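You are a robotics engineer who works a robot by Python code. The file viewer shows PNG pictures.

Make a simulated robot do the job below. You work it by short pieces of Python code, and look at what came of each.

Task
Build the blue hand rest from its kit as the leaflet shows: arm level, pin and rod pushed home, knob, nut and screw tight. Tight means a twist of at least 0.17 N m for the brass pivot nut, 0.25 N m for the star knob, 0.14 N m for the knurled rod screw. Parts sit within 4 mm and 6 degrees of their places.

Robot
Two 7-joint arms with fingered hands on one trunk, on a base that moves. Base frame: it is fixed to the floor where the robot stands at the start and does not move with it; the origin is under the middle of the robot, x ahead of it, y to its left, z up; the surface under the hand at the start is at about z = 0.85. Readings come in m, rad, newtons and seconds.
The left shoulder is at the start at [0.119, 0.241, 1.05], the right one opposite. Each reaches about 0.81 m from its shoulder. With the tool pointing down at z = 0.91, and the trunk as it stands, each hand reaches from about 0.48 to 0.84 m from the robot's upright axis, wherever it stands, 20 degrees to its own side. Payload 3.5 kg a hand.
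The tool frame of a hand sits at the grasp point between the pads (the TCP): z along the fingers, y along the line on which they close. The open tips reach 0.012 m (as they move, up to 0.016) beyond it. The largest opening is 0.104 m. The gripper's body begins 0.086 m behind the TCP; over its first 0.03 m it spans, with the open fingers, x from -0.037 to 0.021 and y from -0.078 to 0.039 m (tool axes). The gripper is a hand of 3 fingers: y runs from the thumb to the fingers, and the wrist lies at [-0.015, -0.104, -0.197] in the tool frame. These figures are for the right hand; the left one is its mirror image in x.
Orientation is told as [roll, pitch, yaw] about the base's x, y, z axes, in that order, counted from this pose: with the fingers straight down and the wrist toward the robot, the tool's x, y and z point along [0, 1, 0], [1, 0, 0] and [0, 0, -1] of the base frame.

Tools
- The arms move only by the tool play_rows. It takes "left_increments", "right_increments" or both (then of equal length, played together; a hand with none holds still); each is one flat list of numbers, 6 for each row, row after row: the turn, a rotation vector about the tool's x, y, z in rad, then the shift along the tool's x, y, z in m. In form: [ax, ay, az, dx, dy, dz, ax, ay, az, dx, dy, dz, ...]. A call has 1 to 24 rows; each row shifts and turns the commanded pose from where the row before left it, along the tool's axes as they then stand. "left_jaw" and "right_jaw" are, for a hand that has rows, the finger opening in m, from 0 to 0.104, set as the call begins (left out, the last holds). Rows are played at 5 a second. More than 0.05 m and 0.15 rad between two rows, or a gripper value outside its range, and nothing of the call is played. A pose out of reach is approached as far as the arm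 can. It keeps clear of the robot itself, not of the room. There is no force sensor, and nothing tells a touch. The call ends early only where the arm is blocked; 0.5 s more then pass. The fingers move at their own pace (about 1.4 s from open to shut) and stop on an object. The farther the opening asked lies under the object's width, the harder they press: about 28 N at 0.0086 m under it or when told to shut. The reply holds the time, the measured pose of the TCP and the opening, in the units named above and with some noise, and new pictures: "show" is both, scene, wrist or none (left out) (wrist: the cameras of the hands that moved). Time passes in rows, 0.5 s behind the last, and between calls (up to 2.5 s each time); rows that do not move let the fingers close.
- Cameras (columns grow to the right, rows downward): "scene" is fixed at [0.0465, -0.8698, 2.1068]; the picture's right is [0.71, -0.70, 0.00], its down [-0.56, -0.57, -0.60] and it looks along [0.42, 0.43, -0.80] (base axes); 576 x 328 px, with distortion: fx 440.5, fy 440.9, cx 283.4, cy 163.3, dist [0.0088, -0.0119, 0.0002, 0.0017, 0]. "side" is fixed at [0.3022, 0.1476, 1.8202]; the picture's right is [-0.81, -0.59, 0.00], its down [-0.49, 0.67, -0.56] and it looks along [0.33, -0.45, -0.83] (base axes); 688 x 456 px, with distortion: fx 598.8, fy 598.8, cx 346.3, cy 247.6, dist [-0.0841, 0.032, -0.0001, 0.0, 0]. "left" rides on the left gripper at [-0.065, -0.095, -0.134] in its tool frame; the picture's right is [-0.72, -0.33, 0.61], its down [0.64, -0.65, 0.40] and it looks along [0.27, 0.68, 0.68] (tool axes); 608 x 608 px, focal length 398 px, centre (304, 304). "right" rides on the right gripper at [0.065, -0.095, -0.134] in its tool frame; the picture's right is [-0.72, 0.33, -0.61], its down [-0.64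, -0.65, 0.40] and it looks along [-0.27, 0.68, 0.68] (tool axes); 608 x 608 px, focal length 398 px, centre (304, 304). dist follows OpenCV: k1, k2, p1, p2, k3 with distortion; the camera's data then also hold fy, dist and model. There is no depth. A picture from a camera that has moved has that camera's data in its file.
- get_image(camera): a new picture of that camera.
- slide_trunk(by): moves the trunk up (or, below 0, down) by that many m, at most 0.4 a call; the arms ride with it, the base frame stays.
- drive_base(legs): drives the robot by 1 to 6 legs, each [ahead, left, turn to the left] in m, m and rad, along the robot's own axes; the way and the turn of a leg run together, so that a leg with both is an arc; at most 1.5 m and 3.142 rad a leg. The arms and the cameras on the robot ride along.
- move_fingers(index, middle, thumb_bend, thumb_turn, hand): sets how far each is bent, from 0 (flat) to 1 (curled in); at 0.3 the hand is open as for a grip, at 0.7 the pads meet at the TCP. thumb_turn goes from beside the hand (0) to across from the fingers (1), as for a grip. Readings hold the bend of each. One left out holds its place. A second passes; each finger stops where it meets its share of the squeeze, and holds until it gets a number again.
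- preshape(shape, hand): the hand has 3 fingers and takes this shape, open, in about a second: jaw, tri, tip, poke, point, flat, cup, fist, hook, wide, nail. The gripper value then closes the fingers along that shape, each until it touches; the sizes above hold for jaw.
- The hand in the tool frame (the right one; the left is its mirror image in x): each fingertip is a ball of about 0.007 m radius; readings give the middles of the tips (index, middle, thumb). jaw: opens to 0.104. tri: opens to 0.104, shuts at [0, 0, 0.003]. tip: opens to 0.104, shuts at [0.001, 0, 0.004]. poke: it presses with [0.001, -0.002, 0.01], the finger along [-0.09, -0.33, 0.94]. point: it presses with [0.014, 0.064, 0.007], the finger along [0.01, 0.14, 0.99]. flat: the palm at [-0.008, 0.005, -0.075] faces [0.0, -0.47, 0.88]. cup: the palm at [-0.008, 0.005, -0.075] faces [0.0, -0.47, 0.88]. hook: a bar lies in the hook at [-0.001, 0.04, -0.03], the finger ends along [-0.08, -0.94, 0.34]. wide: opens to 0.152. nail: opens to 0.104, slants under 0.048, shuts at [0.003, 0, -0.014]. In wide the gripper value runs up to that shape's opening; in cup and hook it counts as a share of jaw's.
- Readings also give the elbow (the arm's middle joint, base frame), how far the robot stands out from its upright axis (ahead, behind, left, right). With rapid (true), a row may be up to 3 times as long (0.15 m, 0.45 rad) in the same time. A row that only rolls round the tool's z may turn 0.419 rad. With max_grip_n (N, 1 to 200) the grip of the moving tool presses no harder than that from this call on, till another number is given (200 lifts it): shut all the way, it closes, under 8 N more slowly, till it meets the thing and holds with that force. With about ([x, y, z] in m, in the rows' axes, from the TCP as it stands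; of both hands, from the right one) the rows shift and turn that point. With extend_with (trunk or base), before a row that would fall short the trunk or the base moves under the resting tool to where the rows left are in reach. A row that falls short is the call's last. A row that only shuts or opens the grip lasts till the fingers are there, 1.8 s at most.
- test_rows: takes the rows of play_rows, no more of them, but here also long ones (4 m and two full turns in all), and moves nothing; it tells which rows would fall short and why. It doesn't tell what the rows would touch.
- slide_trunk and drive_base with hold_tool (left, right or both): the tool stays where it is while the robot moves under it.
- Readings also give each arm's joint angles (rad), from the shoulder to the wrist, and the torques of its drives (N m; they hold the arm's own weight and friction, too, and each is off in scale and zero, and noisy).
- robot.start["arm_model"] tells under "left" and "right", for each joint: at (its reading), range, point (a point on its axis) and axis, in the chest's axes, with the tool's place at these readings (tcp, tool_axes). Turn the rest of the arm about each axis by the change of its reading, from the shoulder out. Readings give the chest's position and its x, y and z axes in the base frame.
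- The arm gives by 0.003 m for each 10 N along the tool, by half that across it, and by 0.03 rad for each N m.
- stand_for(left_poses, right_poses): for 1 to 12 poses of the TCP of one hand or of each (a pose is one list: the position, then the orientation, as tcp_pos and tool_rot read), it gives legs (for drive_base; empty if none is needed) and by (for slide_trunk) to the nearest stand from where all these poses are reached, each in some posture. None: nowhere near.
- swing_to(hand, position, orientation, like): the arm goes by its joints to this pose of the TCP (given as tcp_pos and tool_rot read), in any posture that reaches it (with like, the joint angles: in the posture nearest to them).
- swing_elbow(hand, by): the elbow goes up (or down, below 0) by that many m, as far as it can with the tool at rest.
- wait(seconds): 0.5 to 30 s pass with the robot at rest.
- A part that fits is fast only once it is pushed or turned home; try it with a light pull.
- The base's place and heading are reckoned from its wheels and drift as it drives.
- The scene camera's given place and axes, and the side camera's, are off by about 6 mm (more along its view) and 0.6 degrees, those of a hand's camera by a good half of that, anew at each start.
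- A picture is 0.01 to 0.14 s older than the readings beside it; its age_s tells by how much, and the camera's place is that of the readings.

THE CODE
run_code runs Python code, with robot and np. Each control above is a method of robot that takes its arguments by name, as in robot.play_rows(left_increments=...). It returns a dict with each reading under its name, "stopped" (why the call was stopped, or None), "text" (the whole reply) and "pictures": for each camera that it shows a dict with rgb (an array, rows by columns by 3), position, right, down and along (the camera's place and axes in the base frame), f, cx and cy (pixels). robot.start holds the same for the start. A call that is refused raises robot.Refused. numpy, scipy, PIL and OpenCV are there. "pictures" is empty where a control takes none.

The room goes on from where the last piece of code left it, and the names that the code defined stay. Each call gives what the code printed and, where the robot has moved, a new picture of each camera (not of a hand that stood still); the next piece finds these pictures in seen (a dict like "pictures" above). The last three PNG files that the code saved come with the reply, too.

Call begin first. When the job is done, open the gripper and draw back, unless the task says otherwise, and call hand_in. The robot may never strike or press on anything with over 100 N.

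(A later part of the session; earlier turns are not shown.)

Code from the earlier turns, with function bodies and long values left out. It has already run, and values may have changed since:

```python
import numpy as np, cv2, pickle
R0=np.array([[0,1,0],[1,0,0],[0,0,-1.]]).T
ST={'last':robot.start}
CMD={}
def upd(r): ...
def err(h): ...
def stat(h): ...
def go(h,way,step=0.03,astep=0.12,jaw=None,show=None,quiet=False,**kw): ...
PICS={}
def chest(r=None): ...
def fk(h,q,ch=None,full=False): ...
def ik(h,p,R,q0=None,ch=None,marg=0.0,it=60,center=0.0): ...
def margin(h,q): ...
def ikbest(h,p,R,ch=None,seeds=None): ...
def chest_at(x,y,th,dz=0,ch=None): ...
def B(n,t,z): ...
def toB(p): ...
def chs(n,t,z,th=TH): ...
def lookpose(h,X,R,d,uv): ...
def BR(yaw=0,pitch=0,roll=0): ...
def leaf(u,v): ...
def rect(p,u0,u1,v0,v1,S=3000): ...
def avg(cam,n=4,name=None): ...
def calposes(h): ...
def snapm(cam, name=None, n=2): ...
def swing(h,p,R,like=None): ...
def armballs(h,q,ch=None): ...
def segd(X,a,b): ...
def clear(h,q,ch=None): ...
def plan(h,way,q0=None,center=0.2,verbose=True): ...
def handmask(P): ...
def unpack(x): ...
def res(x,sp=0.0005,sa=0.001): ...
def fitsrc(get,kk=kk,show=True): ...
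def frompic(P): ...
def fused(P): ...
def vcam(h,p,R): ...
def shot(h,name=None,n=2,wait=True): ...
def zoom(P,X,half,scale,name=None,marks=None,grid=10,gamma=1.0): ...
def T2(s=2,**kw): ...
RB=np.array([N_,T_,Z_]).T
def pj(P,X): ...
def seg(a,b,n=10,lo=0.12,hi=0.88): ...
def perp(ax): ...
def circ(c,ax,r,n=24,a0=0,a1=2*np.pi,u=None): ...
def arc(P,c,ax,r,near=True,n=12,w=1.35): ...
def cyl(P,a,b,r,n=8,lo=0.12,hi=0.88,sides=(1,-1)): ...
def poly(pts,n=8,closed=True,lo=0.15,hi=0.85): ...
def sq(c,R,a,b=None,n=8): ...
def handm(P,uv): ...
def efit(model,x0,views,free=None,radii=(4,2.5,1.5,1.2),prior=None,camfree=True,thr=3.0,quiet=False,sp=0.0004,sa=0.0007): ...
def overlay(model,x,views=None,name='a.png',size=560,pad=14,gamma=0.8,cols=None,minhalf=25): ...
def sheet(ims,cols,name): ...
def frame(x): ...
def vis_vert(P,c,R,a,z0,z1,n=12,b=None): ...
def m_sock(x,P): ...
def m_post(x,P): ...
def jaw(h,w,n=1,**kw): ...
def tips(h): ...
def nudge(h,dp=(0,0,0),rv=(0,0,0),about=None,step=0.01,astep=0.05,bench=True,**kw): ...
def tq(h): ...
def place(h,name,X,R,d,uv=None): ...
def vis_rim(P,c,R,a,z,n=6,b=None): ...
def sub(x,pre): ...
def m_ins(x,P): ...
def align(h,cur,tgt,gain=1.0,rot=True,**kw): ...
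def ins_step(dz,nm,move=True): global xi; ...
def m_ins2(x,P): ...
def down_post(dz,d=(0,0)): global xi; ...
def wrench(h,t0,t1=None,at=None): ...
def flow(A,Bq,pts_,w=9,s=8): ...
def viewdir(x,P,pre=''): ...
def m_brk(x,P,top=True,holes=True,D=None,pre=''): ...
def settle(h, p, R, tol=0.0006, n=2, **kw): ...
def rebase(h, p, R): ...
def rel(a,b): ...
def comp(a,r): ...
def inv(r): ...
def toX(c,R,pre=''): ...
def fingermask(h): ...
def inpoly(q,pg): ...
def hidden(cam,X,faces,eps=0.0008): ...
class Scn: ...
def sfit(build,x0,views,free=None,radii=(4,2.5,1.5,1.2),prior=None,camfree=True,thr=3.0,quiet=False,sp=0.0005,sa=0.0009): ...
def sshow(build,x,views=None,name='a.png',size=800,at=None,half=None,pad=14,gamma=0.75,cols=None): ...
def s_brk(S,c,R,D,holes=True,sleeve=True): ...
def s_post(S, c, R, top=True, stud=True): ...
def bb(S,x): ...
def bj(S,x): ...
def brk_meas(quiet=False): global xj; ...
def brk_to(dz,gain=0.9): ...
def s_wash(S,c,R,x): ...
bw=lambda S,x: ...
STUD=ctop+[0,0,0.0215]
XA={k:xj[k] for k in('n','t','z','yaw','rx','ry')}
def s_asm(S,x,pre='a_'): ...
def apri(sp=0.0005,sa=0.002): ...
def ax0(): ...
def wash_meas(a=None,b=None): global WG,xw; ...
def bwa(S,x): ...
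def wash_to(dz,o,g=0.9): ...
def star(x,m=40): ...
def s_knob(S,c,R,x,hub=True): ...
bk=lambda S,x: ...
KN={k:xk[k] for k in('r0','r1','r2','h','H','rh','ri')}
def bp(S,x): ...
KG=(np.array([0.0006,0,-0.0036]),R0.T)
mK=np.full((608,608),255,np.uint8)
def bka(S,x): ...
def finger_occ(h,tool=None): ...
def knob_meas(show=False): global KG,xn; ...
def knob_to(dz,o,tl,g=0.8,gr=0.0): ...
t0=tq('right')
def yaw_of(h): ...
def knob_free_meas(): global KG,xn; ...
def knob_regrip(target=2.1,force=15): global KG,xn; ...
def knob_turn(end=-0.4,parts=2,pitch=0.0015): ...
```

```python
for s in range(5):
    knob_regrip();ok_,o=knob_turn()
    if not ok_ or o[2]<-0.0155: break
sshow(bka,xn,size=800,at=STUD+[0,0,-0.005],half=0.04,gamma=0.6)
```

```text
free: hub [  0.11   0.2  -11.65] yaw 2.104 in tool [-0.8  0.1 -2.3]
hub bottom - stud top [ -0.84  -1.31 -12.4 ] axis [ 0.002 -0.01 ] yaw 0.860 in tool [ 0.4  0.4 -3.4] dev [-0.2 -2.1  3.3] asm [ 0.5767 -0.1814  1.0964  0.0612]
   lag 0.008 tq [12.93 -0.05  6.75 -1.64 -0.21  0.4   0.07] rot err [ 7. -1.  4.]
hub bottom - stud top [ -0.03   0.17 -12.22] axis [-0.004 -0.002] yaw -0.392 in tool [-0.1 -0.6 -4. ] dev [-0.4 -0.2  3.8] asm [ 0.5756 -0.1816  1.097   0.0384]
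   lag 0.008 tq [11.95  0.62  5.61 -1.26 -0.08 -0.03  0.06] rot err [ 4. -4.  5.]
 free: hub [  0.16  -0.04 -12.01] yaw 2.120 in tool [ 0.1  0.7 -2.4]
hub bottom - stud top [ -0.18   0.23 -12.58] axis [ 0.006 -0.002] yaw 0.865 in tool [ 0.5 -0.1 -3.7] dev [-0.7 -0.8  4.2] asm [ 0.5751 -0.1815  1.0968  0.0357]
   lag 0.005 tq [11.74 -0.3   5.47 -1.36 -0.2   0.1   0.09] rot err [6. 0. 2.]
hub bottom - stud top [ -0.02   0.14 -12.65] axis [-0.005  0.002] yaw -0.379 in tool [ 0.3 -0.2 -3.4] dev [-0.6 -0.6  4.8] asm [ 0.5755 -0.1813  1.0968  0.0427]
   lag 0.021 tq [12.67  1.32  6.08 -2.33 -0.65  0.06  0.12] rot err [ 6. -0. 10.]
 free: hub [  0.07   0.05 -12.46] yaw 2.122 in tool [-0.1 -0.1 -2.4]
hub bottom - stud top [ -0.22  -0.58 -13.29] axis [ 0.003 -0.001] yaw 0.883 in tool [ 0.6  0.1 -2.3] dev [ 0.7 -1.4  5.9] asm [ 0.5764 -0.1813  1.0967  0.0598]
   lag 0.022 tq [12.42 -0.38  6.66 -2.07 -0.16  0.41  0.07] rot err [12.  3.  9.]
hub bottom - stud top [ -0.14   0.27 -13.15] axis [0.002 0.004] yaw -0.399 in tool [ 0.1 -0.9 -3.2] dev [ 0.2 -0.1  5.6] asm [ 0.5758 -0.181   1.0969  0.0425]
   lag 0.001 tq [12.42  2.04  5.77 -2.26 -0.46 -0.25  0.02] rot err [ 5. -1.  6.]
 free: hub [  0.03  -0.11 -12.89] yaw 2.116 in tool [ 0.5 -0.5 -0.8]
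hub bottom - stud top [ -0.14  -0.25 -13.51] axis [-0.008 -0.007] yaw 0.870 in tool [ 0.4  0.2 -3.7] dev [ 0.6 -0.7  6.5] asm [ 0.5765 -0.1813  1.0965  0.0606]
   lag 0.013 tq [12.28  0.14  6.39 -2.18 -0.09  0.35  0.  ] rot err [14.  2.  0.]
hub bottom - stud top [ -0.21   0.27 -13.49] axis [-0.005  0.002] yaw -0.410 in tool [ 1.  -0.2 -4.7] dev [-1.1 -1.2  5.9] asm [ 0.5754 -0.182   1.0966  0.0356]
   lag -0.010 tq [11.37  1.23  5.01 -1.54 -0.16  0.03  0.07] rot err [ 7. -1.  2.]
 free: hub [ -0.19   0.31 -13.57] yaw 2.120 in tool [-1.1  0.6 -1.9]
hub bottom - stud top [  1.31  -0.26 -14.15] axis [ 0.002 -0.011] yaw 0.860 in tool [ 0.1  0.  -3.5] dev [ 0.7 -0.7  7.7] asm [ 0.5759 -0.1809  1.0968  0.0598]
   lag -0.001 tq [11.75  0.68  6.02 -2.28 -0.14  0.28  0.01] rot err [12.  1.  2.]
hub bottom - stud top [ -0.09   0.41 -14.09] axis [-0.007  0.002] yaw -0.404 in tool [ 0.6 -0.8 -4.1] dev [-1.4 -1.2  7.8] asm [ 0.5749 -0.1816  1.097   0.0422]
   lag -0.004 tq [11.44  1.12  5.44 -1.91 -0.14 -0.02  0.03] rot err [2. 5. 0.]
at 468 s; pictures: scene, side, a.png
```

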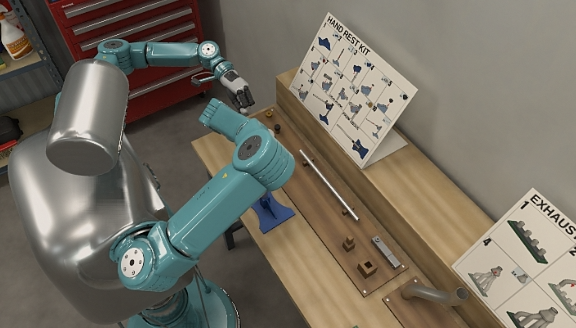

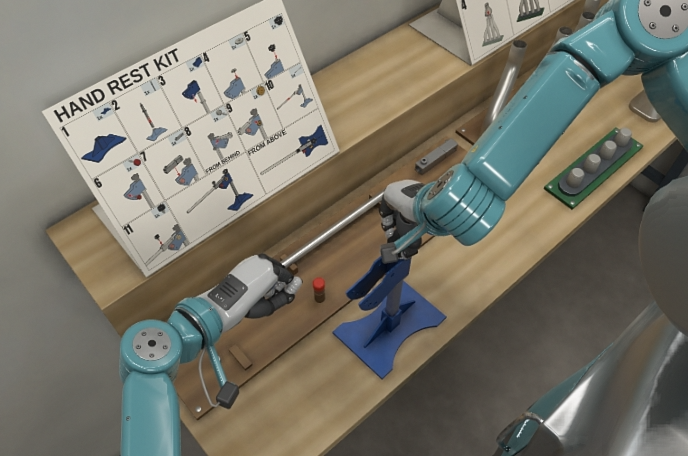

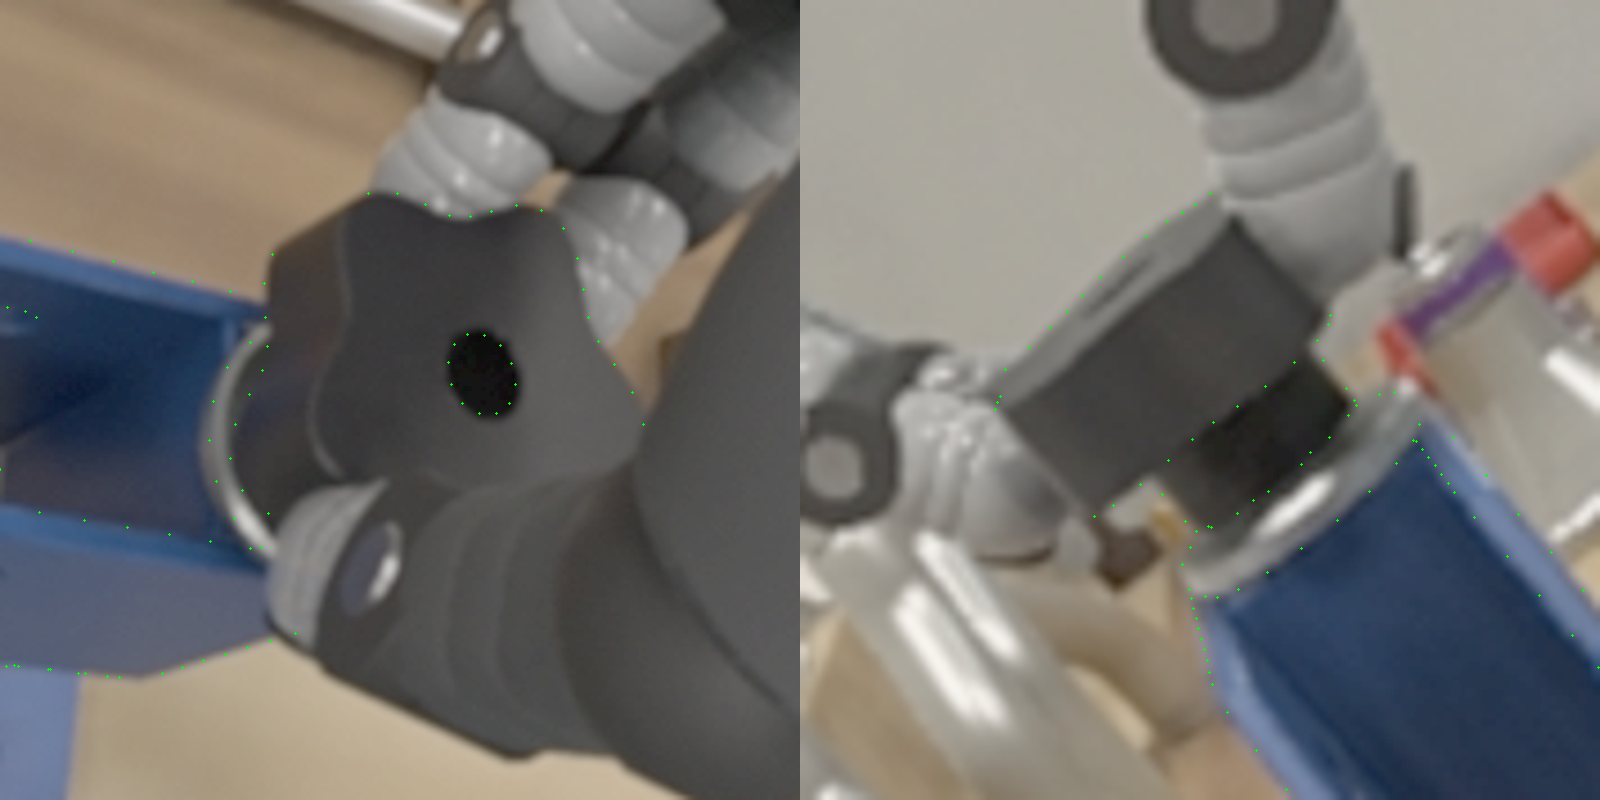

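```python
def knob_regrip(target=2.1,force=15):
    global xn,KG
    jaw('right',0.056,3)
    y0=yaw_of('right');ky=xn['yaw'];ky+=2*np.pi/5*np.floor((target+0.15-ky)/(2*np.pi/5));xn['yaw']=ky
    nudge('right',(0,0,0.001),(0,0,ky-y0),astep=0.14,quiet=True)
    a,o=knob_free_meas();c,R=frame(xn);CMD['right']=a['tool']
    tp=c-np.array([0,0,0.0035]);d=(tp-a['tool'][0])*0.8
    go('right',[(a['tool'][0]+d,BR(xn['yaw']))],quiet=True)
    jaw('right',0.0,4,max_grip_n=force)
    KG=(np.array([0.0002,0.0003,-0.0035]),R0.T)
def knob_turn(end=-0.4,parts=2,pitch=0.0012,pre=0.0004):
    y0=yaw_of('right');da=(end-y0)/parts
    for k in range(parts):
        nudge('right',(0,0,da*pitch/(2*np.pi)-(pre if k==0 else 0)),(0,0,da),astep=0.11,quiet=True);o,tl=knob_meas()
        lag=xn['yaw']-yaw_of('right');print('   lag %.3f'%lag,'tq',tq('right'),'rot err',(err('right')[1]*1000).round(0))
        if abs(xn['a_yaw']-0.048)>0.03 or np.hypot(xn['a_n']-XA['n'],xn['a_t']-XA['t'])>0.003 or abs(lag)>0.06 or abs(tq('right')[6]-0.05)>0.15: print('RESISTANCE');return False,o
    return True,o
for s in range(5):
    knob_regrip();ok_,o=knob_turn(parts=3 if o[2]>-0.015 else 7)
    if not ok_: break
sshow(bka,xn,size=800,at=STUD+[0,0,-0.005],half=0.04,gamma=0.6)
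```

```text
free: hub [ -0.02   0.   -13.84] yaw 2.120 in tool [ 1.5 -0.3 -2.4]
hub bottom - stud top [ -0.35  -0.16 -14.12] axis [-0.007 -0.004] yaw 1.286 in tool [ 0.3 -1.  -4.4] dev [-0.3 -0.7 -0.6] asm [ 0.5758 -0.1828  1.0966  0.0322]
   lag 0.006 tq [12.72 -1.08  6.54 -1.69  0.09  0.3   0.05] rot err [ 2. -0.  7.]
hub bottom - stud top [ -0.34  -0.08 -14.52] axis [-0.001  0.001] yaw 0.459 in tool [ 0.6 -0.5 -4.2] dev [-0.5 -0.6 -0.8] asm [ 0.5754 -0.1818  1.0965  0.0341]
   lag 0.018 tq [12.23  0.69  6.28 -2.25 -0.4   0.16  0.04] rot err [ 2. -1. -1.]
hub bottom - stud top [ -0.31   0.46 -14.42] axis [-0.005 -0.   ] yaw -0.387 in tool [ 0.6 -1.5 -4.5] dev [-0.3 -1.1 -0.6] asm [ 0.5753 -0.182   1.0966  0.041 ]
   lag 0.013 tq [12.27  2.29  5.36 -2.43 -0.51 -0.34  0.03] rot err [ 2. -0.  4.]
 free: hub [ -0.08  -0.23 -14.22] yaw 2.121 in tool [-0.1 -0.5 -2.2]
hub bottom - stud top [  0.22   1.3  -15.98] axis [ 0.002 -0.025] yaw 1.327 in tool [ 0.1 -0.1 -3. ] dev [ 0.4  0.2 -0.9] asm [ 0.5755 -0.1825  1.0964  0.0311]
   lag 0.046 tq [13.04 -0.2   6.94 -1.52  0.07  0.38  0.06] rot err [ 0. -1.  8.]
hub bottom - stud top [  0.05  -0.15 -15.12] axis [-0.018  0.006] yaw 0.459 in tool [ 0.6 -0.3 -3.6] dev [-0.  -0.7 -0.3] asm [ 0.5754 -0.1822  1.0964  0.0312]
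   lag 0.019 tq [12.68  0.13  6.02 -1.14 -0.26 -0.03  0.06] rot err [-1. -7.  2.]
hub bottom - stud top [ -0.1    0.26 -15.14] axis [-0.004  0.005] yaw -0.378 in tool [ 0.6 -0.9 -3.5] dev [ 0.1 -0.   0.5] asm [ 0.5753 -0.1815  1.097   0.0353]
   lag 0.022 tq [12.46  1.56  5.76 -1.5  -0.44 -0.29  0.07] rot err [-2. -2.  0.]
 free: hub [  0.07   0.13 -14.86] yaw 2.127 in tool [-0.4 -0.1 -1.4]
hub bottom - stud top [ -0.1    0.71 -15.82] axis [-0.004  0.007] yaw 1.807 in tool [-0.3  0.2 -3.4] dev [-1.2  0.1  0. ] asm [ 0.5752 -0.182   1.0971  0.0483]
   lag 0.041 tq [13.43 -0.94  6.01 -0.58  0.23  0.05  0.04] rot err [-5.  1.  6.]
hub bottom - stud top [ -0.57  -0.29 -16.11] axis [-0.013 -0.   ] yaw 1.389 in tool [ 0.9 -0.4 -3.5] dev [ 0.5 -0.5  0.2] asm [ 0.5761 -0.1821  1.0976  0.0582]
   lag -0.017 tq [12.01 -0.63  5.47 -0.69  0.05  0.14  0.02] rot err [-2. -1. -2.]
hub bottom - stud top [  0.25   0.69 -15.81] axis [ 0.004 -0.02 ] yaw 1.072 in tool [ 0.2  0.1 -3.1] dev [ 0.5 -0.1  0.4] asm [ 0.5758 -0.1818  1.097   0.0526]
   lag 0.028 tq [12.8   0.12  6.65 -1.76 -0.06  0.39  0.04] rot err [-5. -2.  6.]
hub bottom - stud top [  0.92  -0.23 -15.8 ] axis [ 0.006 -0.002] yaw 0.717 in tool [-0.1  0.3 -2.3] dev [ 0.8 -0.1  1. ] asm [ 0.5759 -0.1815  1.0968  0.0462]
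   lag 0.034 tq [13.2   0.31  6.63 -2.11 -0.43  0.08  0.07] rot err [-2. -3. -0.]
hub bottom - stud top [  0.88  -0.71 -15.95] axis [0.004 0.   ] yaw 0.422 in tool [ 0.  -0.1 -2.6] dev [ 1.1 -0.   0.9] asm [ 0.5758 -0.1812  1.097   0.0464]
   lag 0.100 tq [11.71  0.57  5.22 -1.62 -0.28 -0.18  0.13] rot err [-0. -5. -0.]
RESISTANCE
at 520 s; pictures: scene, right, side, a.png
```

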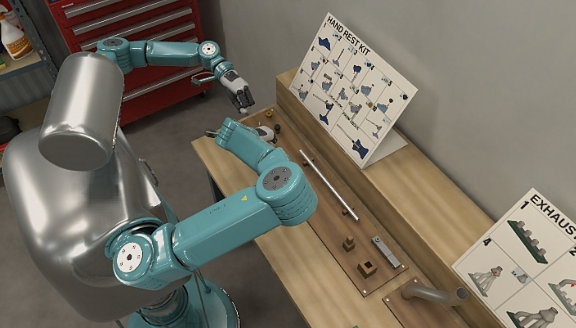

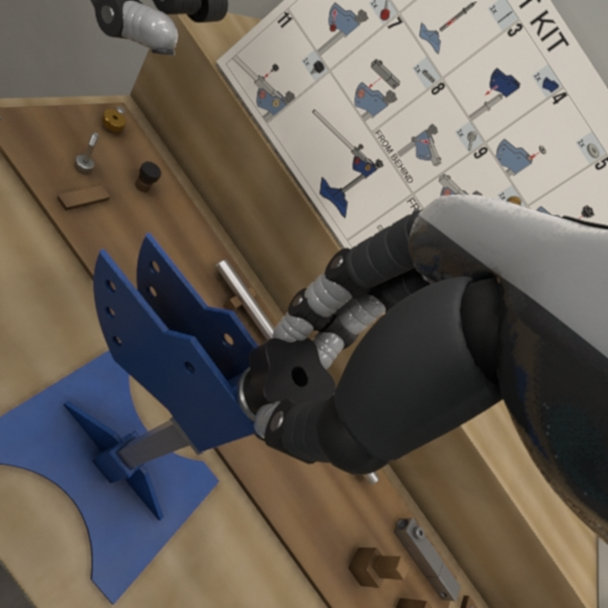

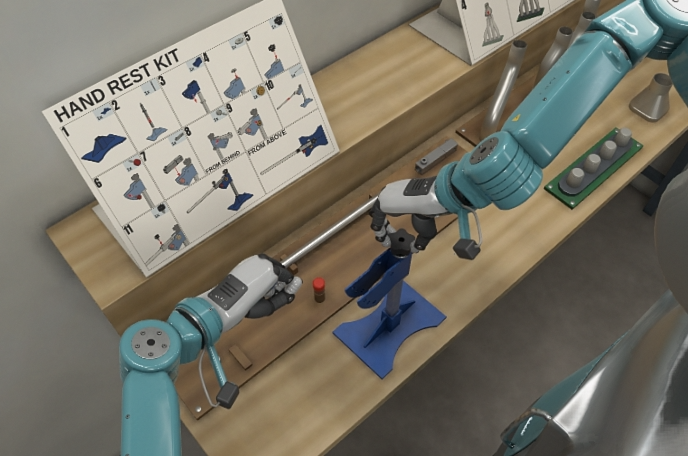

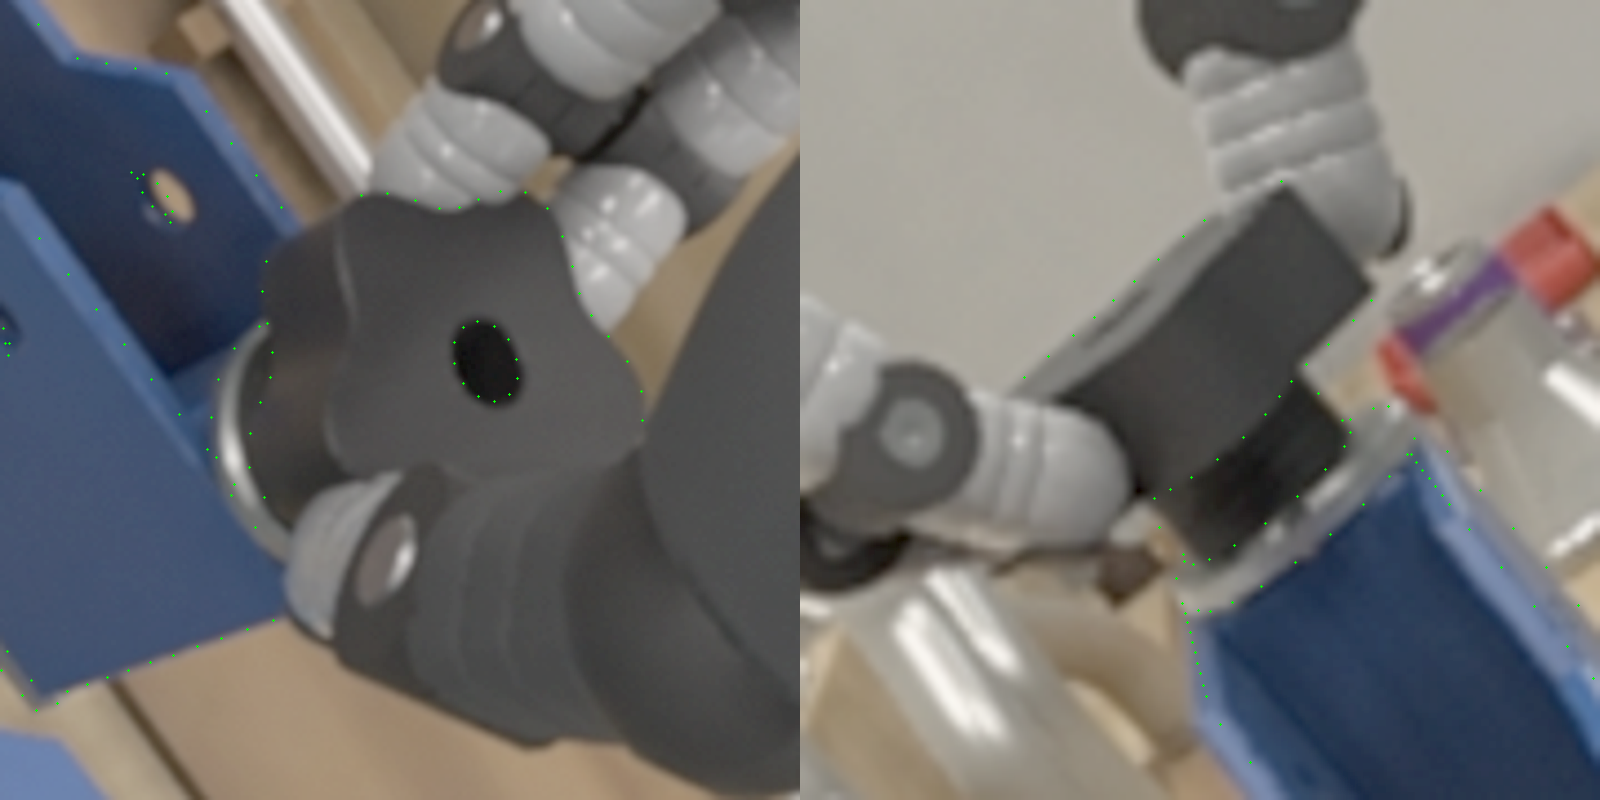

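```python
def s_base(S,c,R):
    # c: socket top
    S.box(c,R,0.0123,0.0123,-0.0526,0,5,6,caps=(0,1))
    w=0.062;l=0.0853
    prof=[(w,l),(-w,l),(-w,0.06),(-0.039,0),(-w,-0.06),(-w,-l),(w,-l),(w,-0.06),(0.039,0),(w,0.06)]
    S.prism(c,R[:,0],R[:,1],R[:,2],prof,-0.0566,-0.0526,[14,4,0,0,4,14,4,0,0,4],0)
XB=dict(n=0.5757,t=-0.1822,z=0.9084,yaw=0.041)
def bab(S,x):
    s_asm(S,x);s_base(S,*frame(sub(x,'b_')))
def asm_meas(views,radii=(6,4,2.5,1.5,1.2),quiet=False):
    global XA,XB
    x=dict(ax0(),**{'b_'+k:v for k,v in XB.items()})
    x=sfit(bab,x,views,radii=radii,prior={'b_z':(0.9084,0.0004),'a_z':(1.0967,0.0004)},quiet=quiet)
    XA=sub(x,'a_');XB=sub(x,'b_');return x
a=PICS['n7r'];b=PICS['n7l']
XA['yaw']=0.0
x=asm_meas([a,b]);sshow(bab,x,size=850)
```

```text
fit a_n=0.5763(0.4) a_t=-0.1828(0.4) a_z=1.0966(0.2) a_yaw=0.0067(0.9) a_rx=0.0012(1.0) a_ry=-0.0000(0.9) b_n=0.5765(0.4) b_t=-0.1827(0.5) b_z=0.9084(0.3) b_yaw=0.0395(1.4) | used [225, 182] of [264, 226] rms 0.21
at 520 s; pictures: a.png
```

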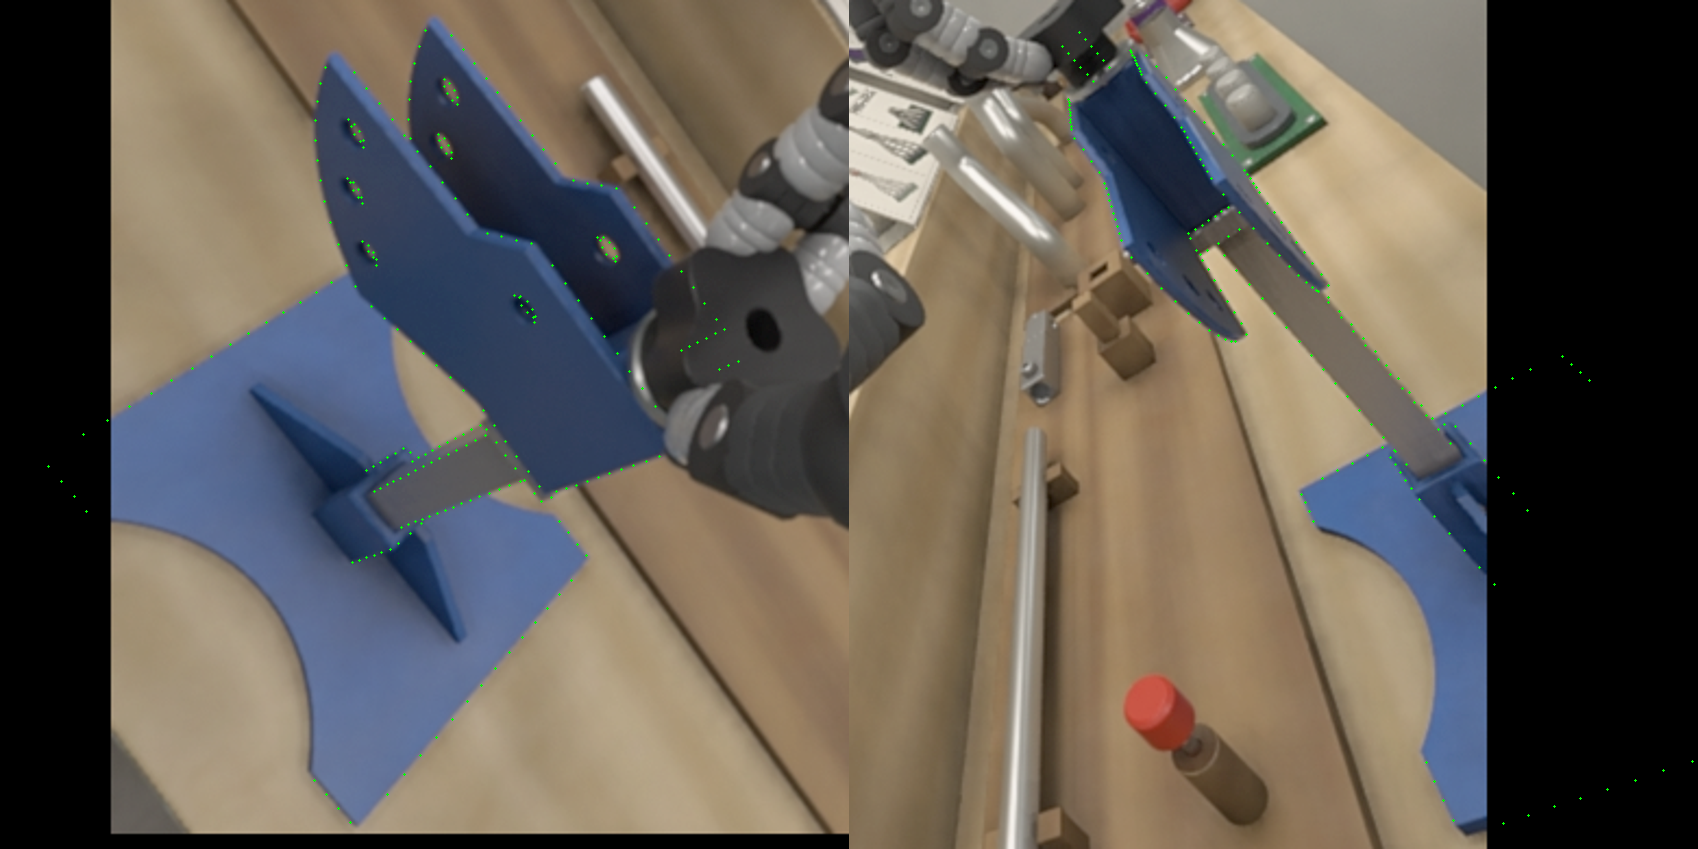

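```python
def bkab(S,x):
    bka(S,x);s_base(S,*frame(sub(x,'b_')))
def knob_meas2(masked=None):
    global xn,KG,XA,XB
    a=shot('right','n9r');b=shot('left','n9l',wait=False);a['mask']=mK if masked is None else masked;b['balls']=finger_occ('right',a['tool'])
    x=dict({k:xn[k] for k in('n','t','z','yaw','rx','ry')},**ax0(),**{'b_'+k:v for k,v in XB.items()})
    x=sfit(bkab,x,[a,b],radii=(6,4,2.5,1.5,1.2),prior={'b_z':(0.9084,0.0004),'a_z':(1.0967,0.0004),'rx':(0,0.01),'ry':(0,0.01)},quiet=True)
    xn=x;XA=sub(x,'a_');XB=sub(x,'b_');Rt=RB.T@a['tool'][1];hy=np.arctan2(Rt[1,1],Rt[0,1])
    print('hand %.3f (cmd %.3f) knob %.3f brk %.3f base %.3f (%.4f %.4f) z %.1f'%(hy,yaw_of('right'),x['yaw'],x['a_yaw'],x['b_yaw'],x['b_n'],x['b_t'],(x['z']-x['a_z'])*1000),tq('right'))
    return x
xn.update(ax0())
knob_regrip(1.6,200);tips('right');knob_meas2();t0=tq('right')
nudge('right',(0,0,-0.002),quiet=True);knob_meas2()
for k in range(4):
    nudge('right',(0,0,0),(0,0,-0.08),astep=0.04,quiet=True);x=knob_meas2();print('    ',wrench('right',t0).round(2))
    if abs(x['b_yaw']-0.04)>0.02: break
tips('right');sshow(bkab,xn,size=800,at=STUD+[0,0,-0.005],half=0.04,gamma=0.6)
```

```text
free: hub [  0.39   0.55 -15.59] yaw 1.687 in tool [ 0.3 -0.6 -2.3]
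tri w 0.0212 [[0.0099, 0.0185, 0.0039], [-0.0084, 0.0178, 0.0038], [0.0002, -0.0201, 0.0031]] [0.61, 0.62, 0.59, 1.0]
hand 1.685 (cmd 1.687) knob 1.677 brk 0.015 base 0.041 (0.5757 -0.1832) z 28.1 [13.74  0.54  6.59 -1.16  0.3   0.11  0.01]
hand 1.685 (cmd 1.687) knob 1.674 brk 0.015 base 0.041 (0.5756 -0.1829) z 27.4 [13.05 -0.53  5.94 -0.9   0.08  0.05  0.08]
hand 1.609 (cmd 1.607) knob 1.670 brk 0.008 base 0.041 (0.5756 -0.1834) z 27.3 [12.48 -0.51  5.58 -0.58  0.14  0.05  0.07]
     [-1.09  2.38 -3.46 -0.29 -0.27 -0.22]
hand 1.534 (cmd 1.527) knob 1.609 brk 0.005 base 0.041 (0.5760 -0.1829) z 27.9 [12.57 -0.68  6.3  -0.77  0.2   0.18  0.23]
     [-0.73  3.7  -2.56 -0.52 -0.24 -0.4 ]
hand 1.456 (cmd 1.447) knob 1.503 brk 0.005 base 0.041 (0.5763 -0.1825) z 27.7 [12.43 -0.46  6.   -0.68  0.28  0.15  0.19]
     [-0.93  2.84 -3.13 -0.25 -0.22 -0.35]
hand 1.376 (cmd 1.367) knob 1.424 brk 0.003 base 0.042 (0.5760 -0.1829) z 27.7 [12.25 -0.68  5.78 -0.87  0.23 -0.04  0.19]
     [-0.03  3.61 -3.69 -0.52 -0.09 -0.32]
tri w 0.0208 [[0.009, 0.0181, 0.0041], [-0.0089, 0.0174, 0.0042], [-0.0003, -0.0196, 0.002]] [0.62, 0.62, 0.59, 1.0]
at 534 s; pictures: scene, right, side, a.png
```

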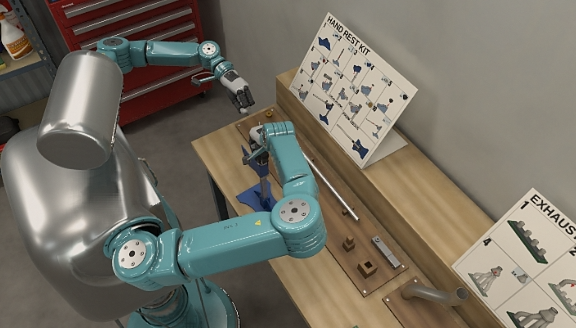

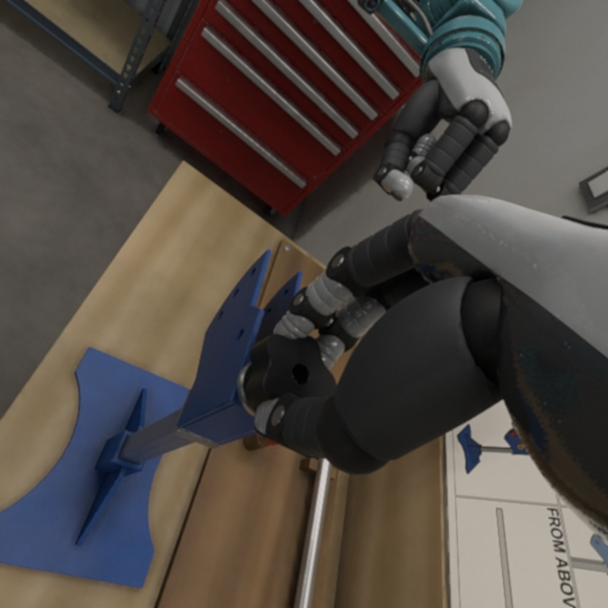

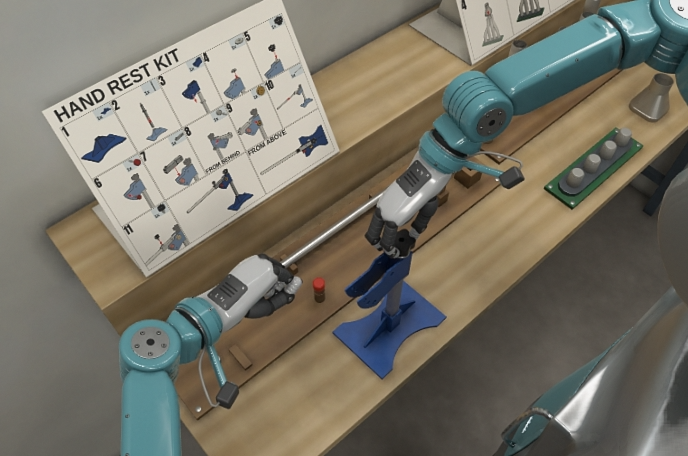

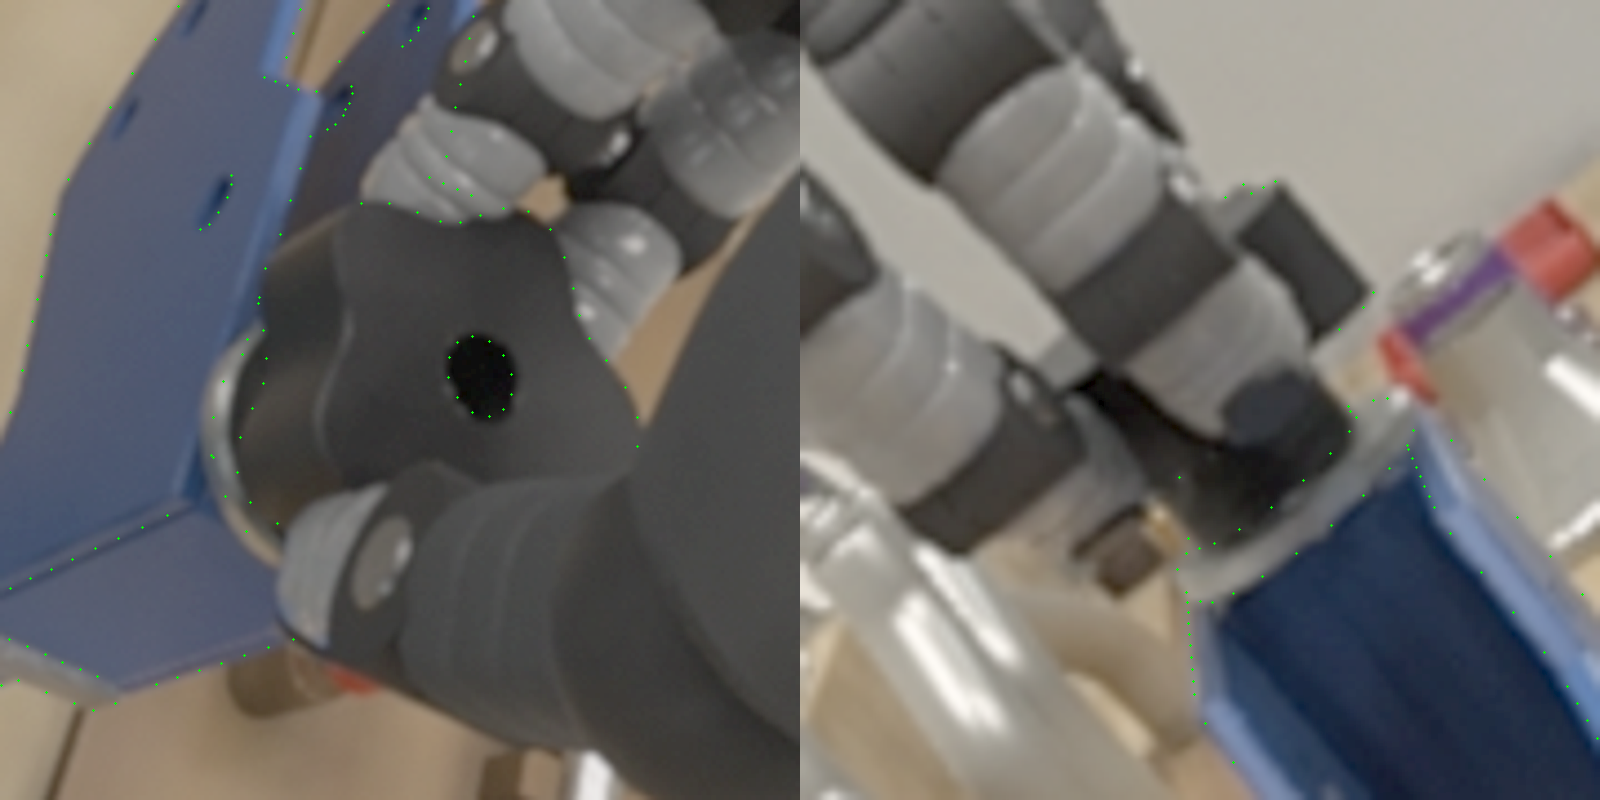

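```python
for k in range(12):
    xn['yaw']-=0.06
    nudge('right',(0,0,0),(0,0,-0.09),astep=0.045,quiet=True);x=knob_meas2()
    if abs(x['b_yaw']-0.041)>0.02 or tq('right')[6]>0.48 or x['yaw']-yaw_of('right')>0.3: break
tips('right');sshow(bkab,xn,size=800,at=STUD+[0,0,-0.005],half=0.04,gamma=0.6)
```

```text
hand 1.283 (cmd 1.277) knob 1.253 brk 0.004 base 0.041 (0.5761 -0.1829) z 27.9 [11.85 -0.45  5.72 -1.    0.32 -0.17  0.24]
hand 1.199 (cmd 1.187) knob 1.217 brk 0.001 base 0.041 (0.5756 -0.1831) z 27.9 [11.9  -0.35  5.57 -1.27  0.18  0.    0.18]
hand 1.110 (cmd 1.097) knob 1.141 brk -0.001 base 0.041 (0.5757 -0.1831) z 28.0 [11.72 -0.19  4.93 -1.41 -0.02 -0.04  0.19]
hand 1.020 (cmd 1.007) knob 1.077 brk 0.003 base 0.041 (0.5758 -0.1832) z 27.8 [11.24 -0.63  4.78 -2.12  0.04 -0.15  0.19]
hand 0.929 (cmd 0.917) knob 0.999 brk 0.001 base 0.040 (0.5754 -0.1831) z 27.7 [11.3  -0.3   4.62 -2.22  0.08 -0.32  0.22]
hand 0.842 (cmd 0.827) knob 0.917 brk 0.001 base 0.040 (0.5758 -0.1829) z 27.7 [11.49  0.07  4.52 -1.9  -0.04 -0.27  0.27]
hand 0.753 (cmd 0.737) knob 0.817 brk -0.000 base 0.041 (0.5760 -0.1827) z 27.7 [11.25  0.18  4.52 -2.07 -0.05 -0.38  0.2 ]
hand 0.663 (cmd 0.647) knob 0.733 brk -0.003 base 0.040 (0.5758 -0.1826) z 27.7 [11.44  0.21  4.48 -1.98 -0.08 -0.34  0.27]
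hand 0.570 (cmd 0.557) knob 0.665 brk -0.005 base 0.039 (0.5756 -0.1830) z 27.8 [11.51  0.63  4.68 -2.19 -0.07 -0.48  0.32]
hand 0.481 (cmd 0.467) knob 0.575 brk -0.006 base 0.039 (0.5759 -0.1834) z 27.8 [11.12  0.21  4.39 -1.25  0.19 -0.4   0.3 ]
hand 0.391 (cmd 0.377) knob 0.483 brk -0.007 base 0.039 (0.5760 -0.1826) z 27.5 [11.3   0.41  4.53 -1.84  0.03 -0.29  0.4 ]
hand 0.306 (cmd 0.287) knob 0.409 brk -0.009 base 0.039 (0.5764 -0.1836) z 27.6 [11.35  0.56  4.71 -2.13  0.08 -0.42  0.36]
tri w 0.0211 [[0.0089, 0.0179, 0.004], [-0.0083, 0.0175, 0.0045], [-0.001, -0.02, 0.0023]] [0.62, 0.62, 0.59, 1.0]
at 549 s; pictures: scene, right, side, a.png
```

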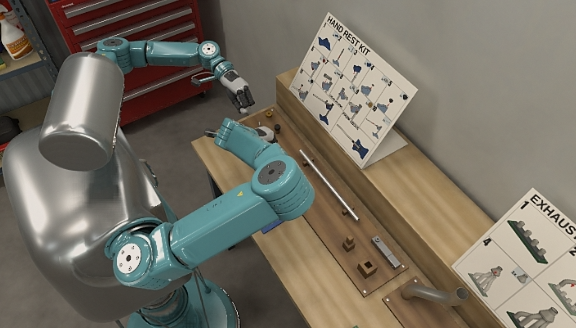

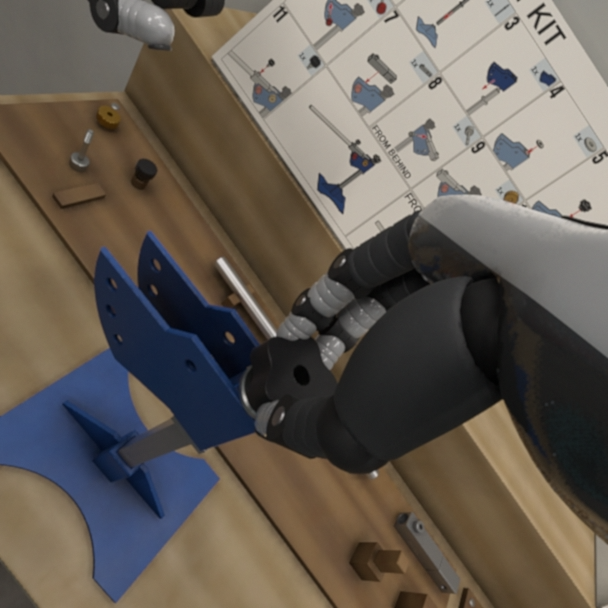

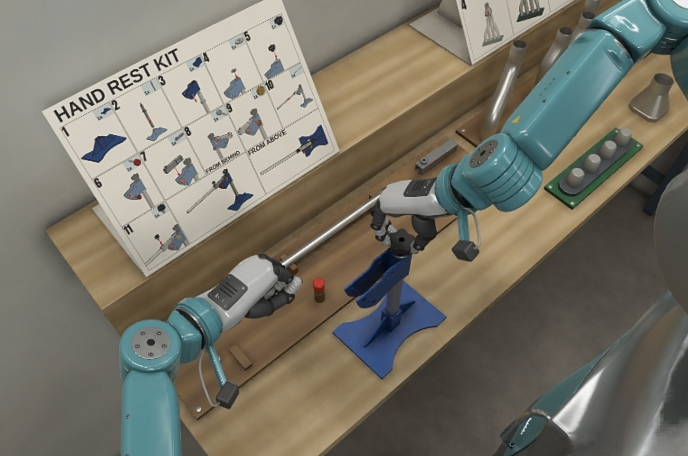

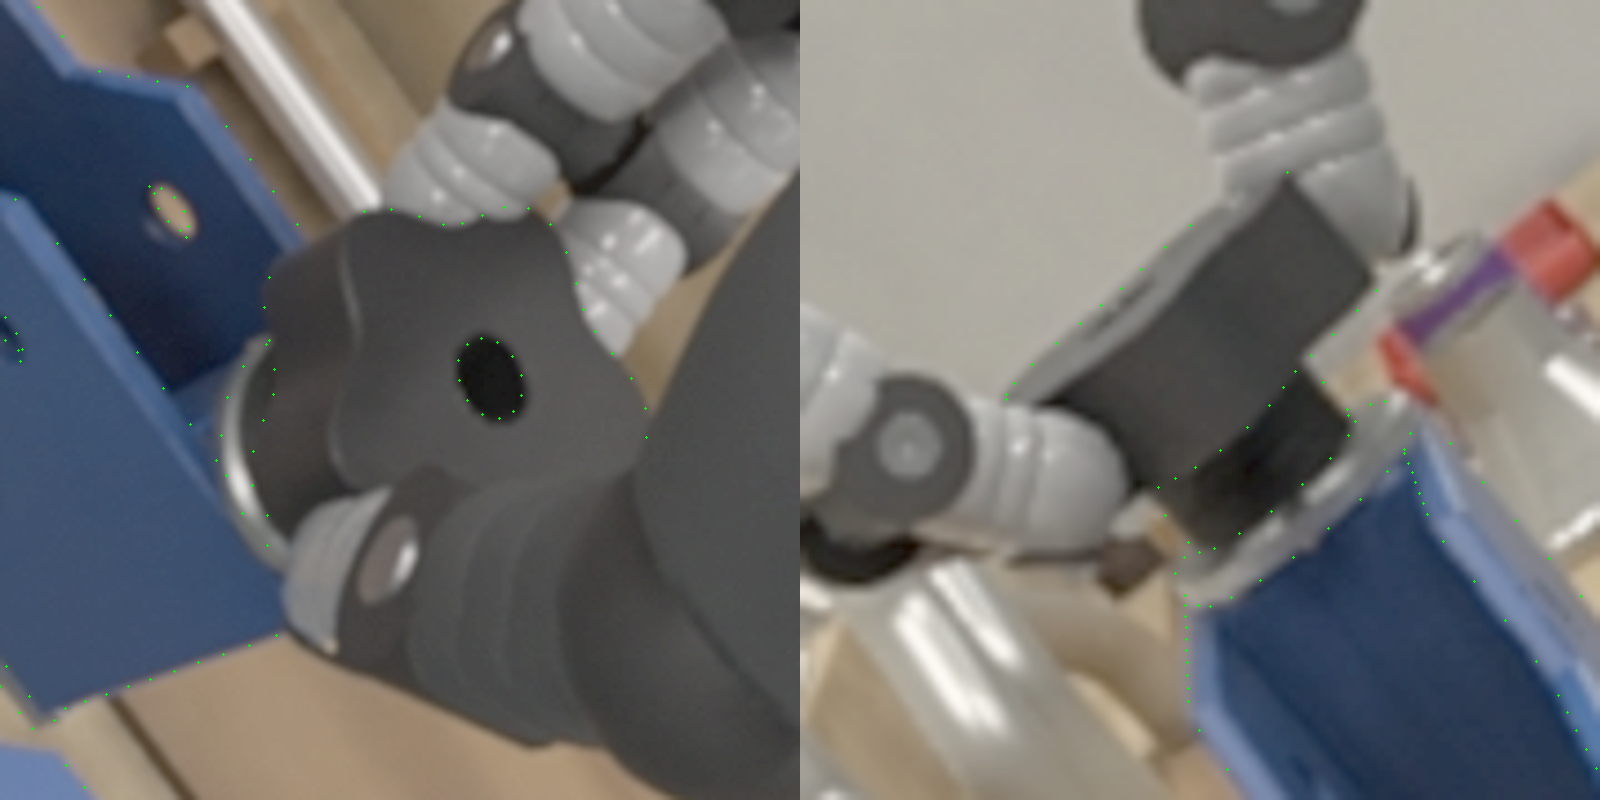

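```python
for k in range(4):
    xn['yaw']-=0.06
    nudge('right',(0,0,0),(0,0,-0.08),astep=0.04,quiet=True);x=knob_meas2()
    if abs(x['b_yaw']-0.039)>0.02 or tq('right')[6]>0.5 or x['yaw']-yaw_of('right')>0.3: break
def tqavg(h,n=6):
    L=[]
    for i in range(n): upd(robot.wait(seconds=0.5));L.append(tq(h))
    return np.mean(L,0),np.std(L,0)
t1,s1=tqavg('right');print(t1,s1);stat('right')
jaw('right',0.056,5);t2,s2=tqavg('right');print(t2,s2);stat('right');print(wrench('right',t2,t1))
knob_meas2(fingermask('right'));
```

```text
hand 0.222 (cmd 0.207) knob 0.338 brk -0.013 base 0.037 (0.5764 -0.1835) z 27.6 [11.23  1.22  3.96 -2.06  0.15 -0.9   0.33]
hand 0.150 (cmd 0.127) knob 0.272 brk -0.015 base 0.035 (0.5760 -0.1827) z 27.6 [11.78  0.95  4.91 -2.39 -0.15 -0.65  0.44]
hand 0.064 (cmd 0.047) knob 0.197 brk -0.033 base 0.017 (0.5762 -0.1836) z 27.7 [11.15  0.68  4.69 -1.6   0.14 -0.46  0.38]
[11.225   0.715   4.8733 -1.7367  0.0683 -0.3417  0.4067] [0.0741 0.2767 0.0782 0.2545 0.0267 0.0527 0.0335]
right t 555.8 p [ 0.5241 -0.3007  1.1201] rpy [-0.004 -0.004 -0.149] w 0.0206 err mm [-0.6 -0.4  1.7] mrad [-5. -3. 17.] q [2.084, 0.222, -2.016, 2.042, 1.15, -1.206, 1.883]
[12.6267  1.0667  5.87   -2.0983 -0.5733 -0.2533  0.0533] [0.1952 0.1897 0.1719 0.1847 0.0221 0.018  0.0256]
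right t 561.1 p [ 0.5241 -0.2985  1.1191] rpy [-0.006 -0.004 -0.165] w 0.0557 err mm [-0.6  1.8  0.7] mrad [-7. -3.  1.] q [2.082, 0.216, -2.016, 2.039, 1.154, -1.215, 1.895]
[-1.0483  0.5688 -3.3715 -0.0634 -0.0657 -0.5174]
hand 0.048 (cmd 0.047) knob 0.189 brk -0.029 base 0.016 (0.5762 -0.1829) z 27.6 [12.88  0.99  5.97 -2.05 -0.58 -0.21  0.07]
at 562 s; pictures: scene, right, side
```

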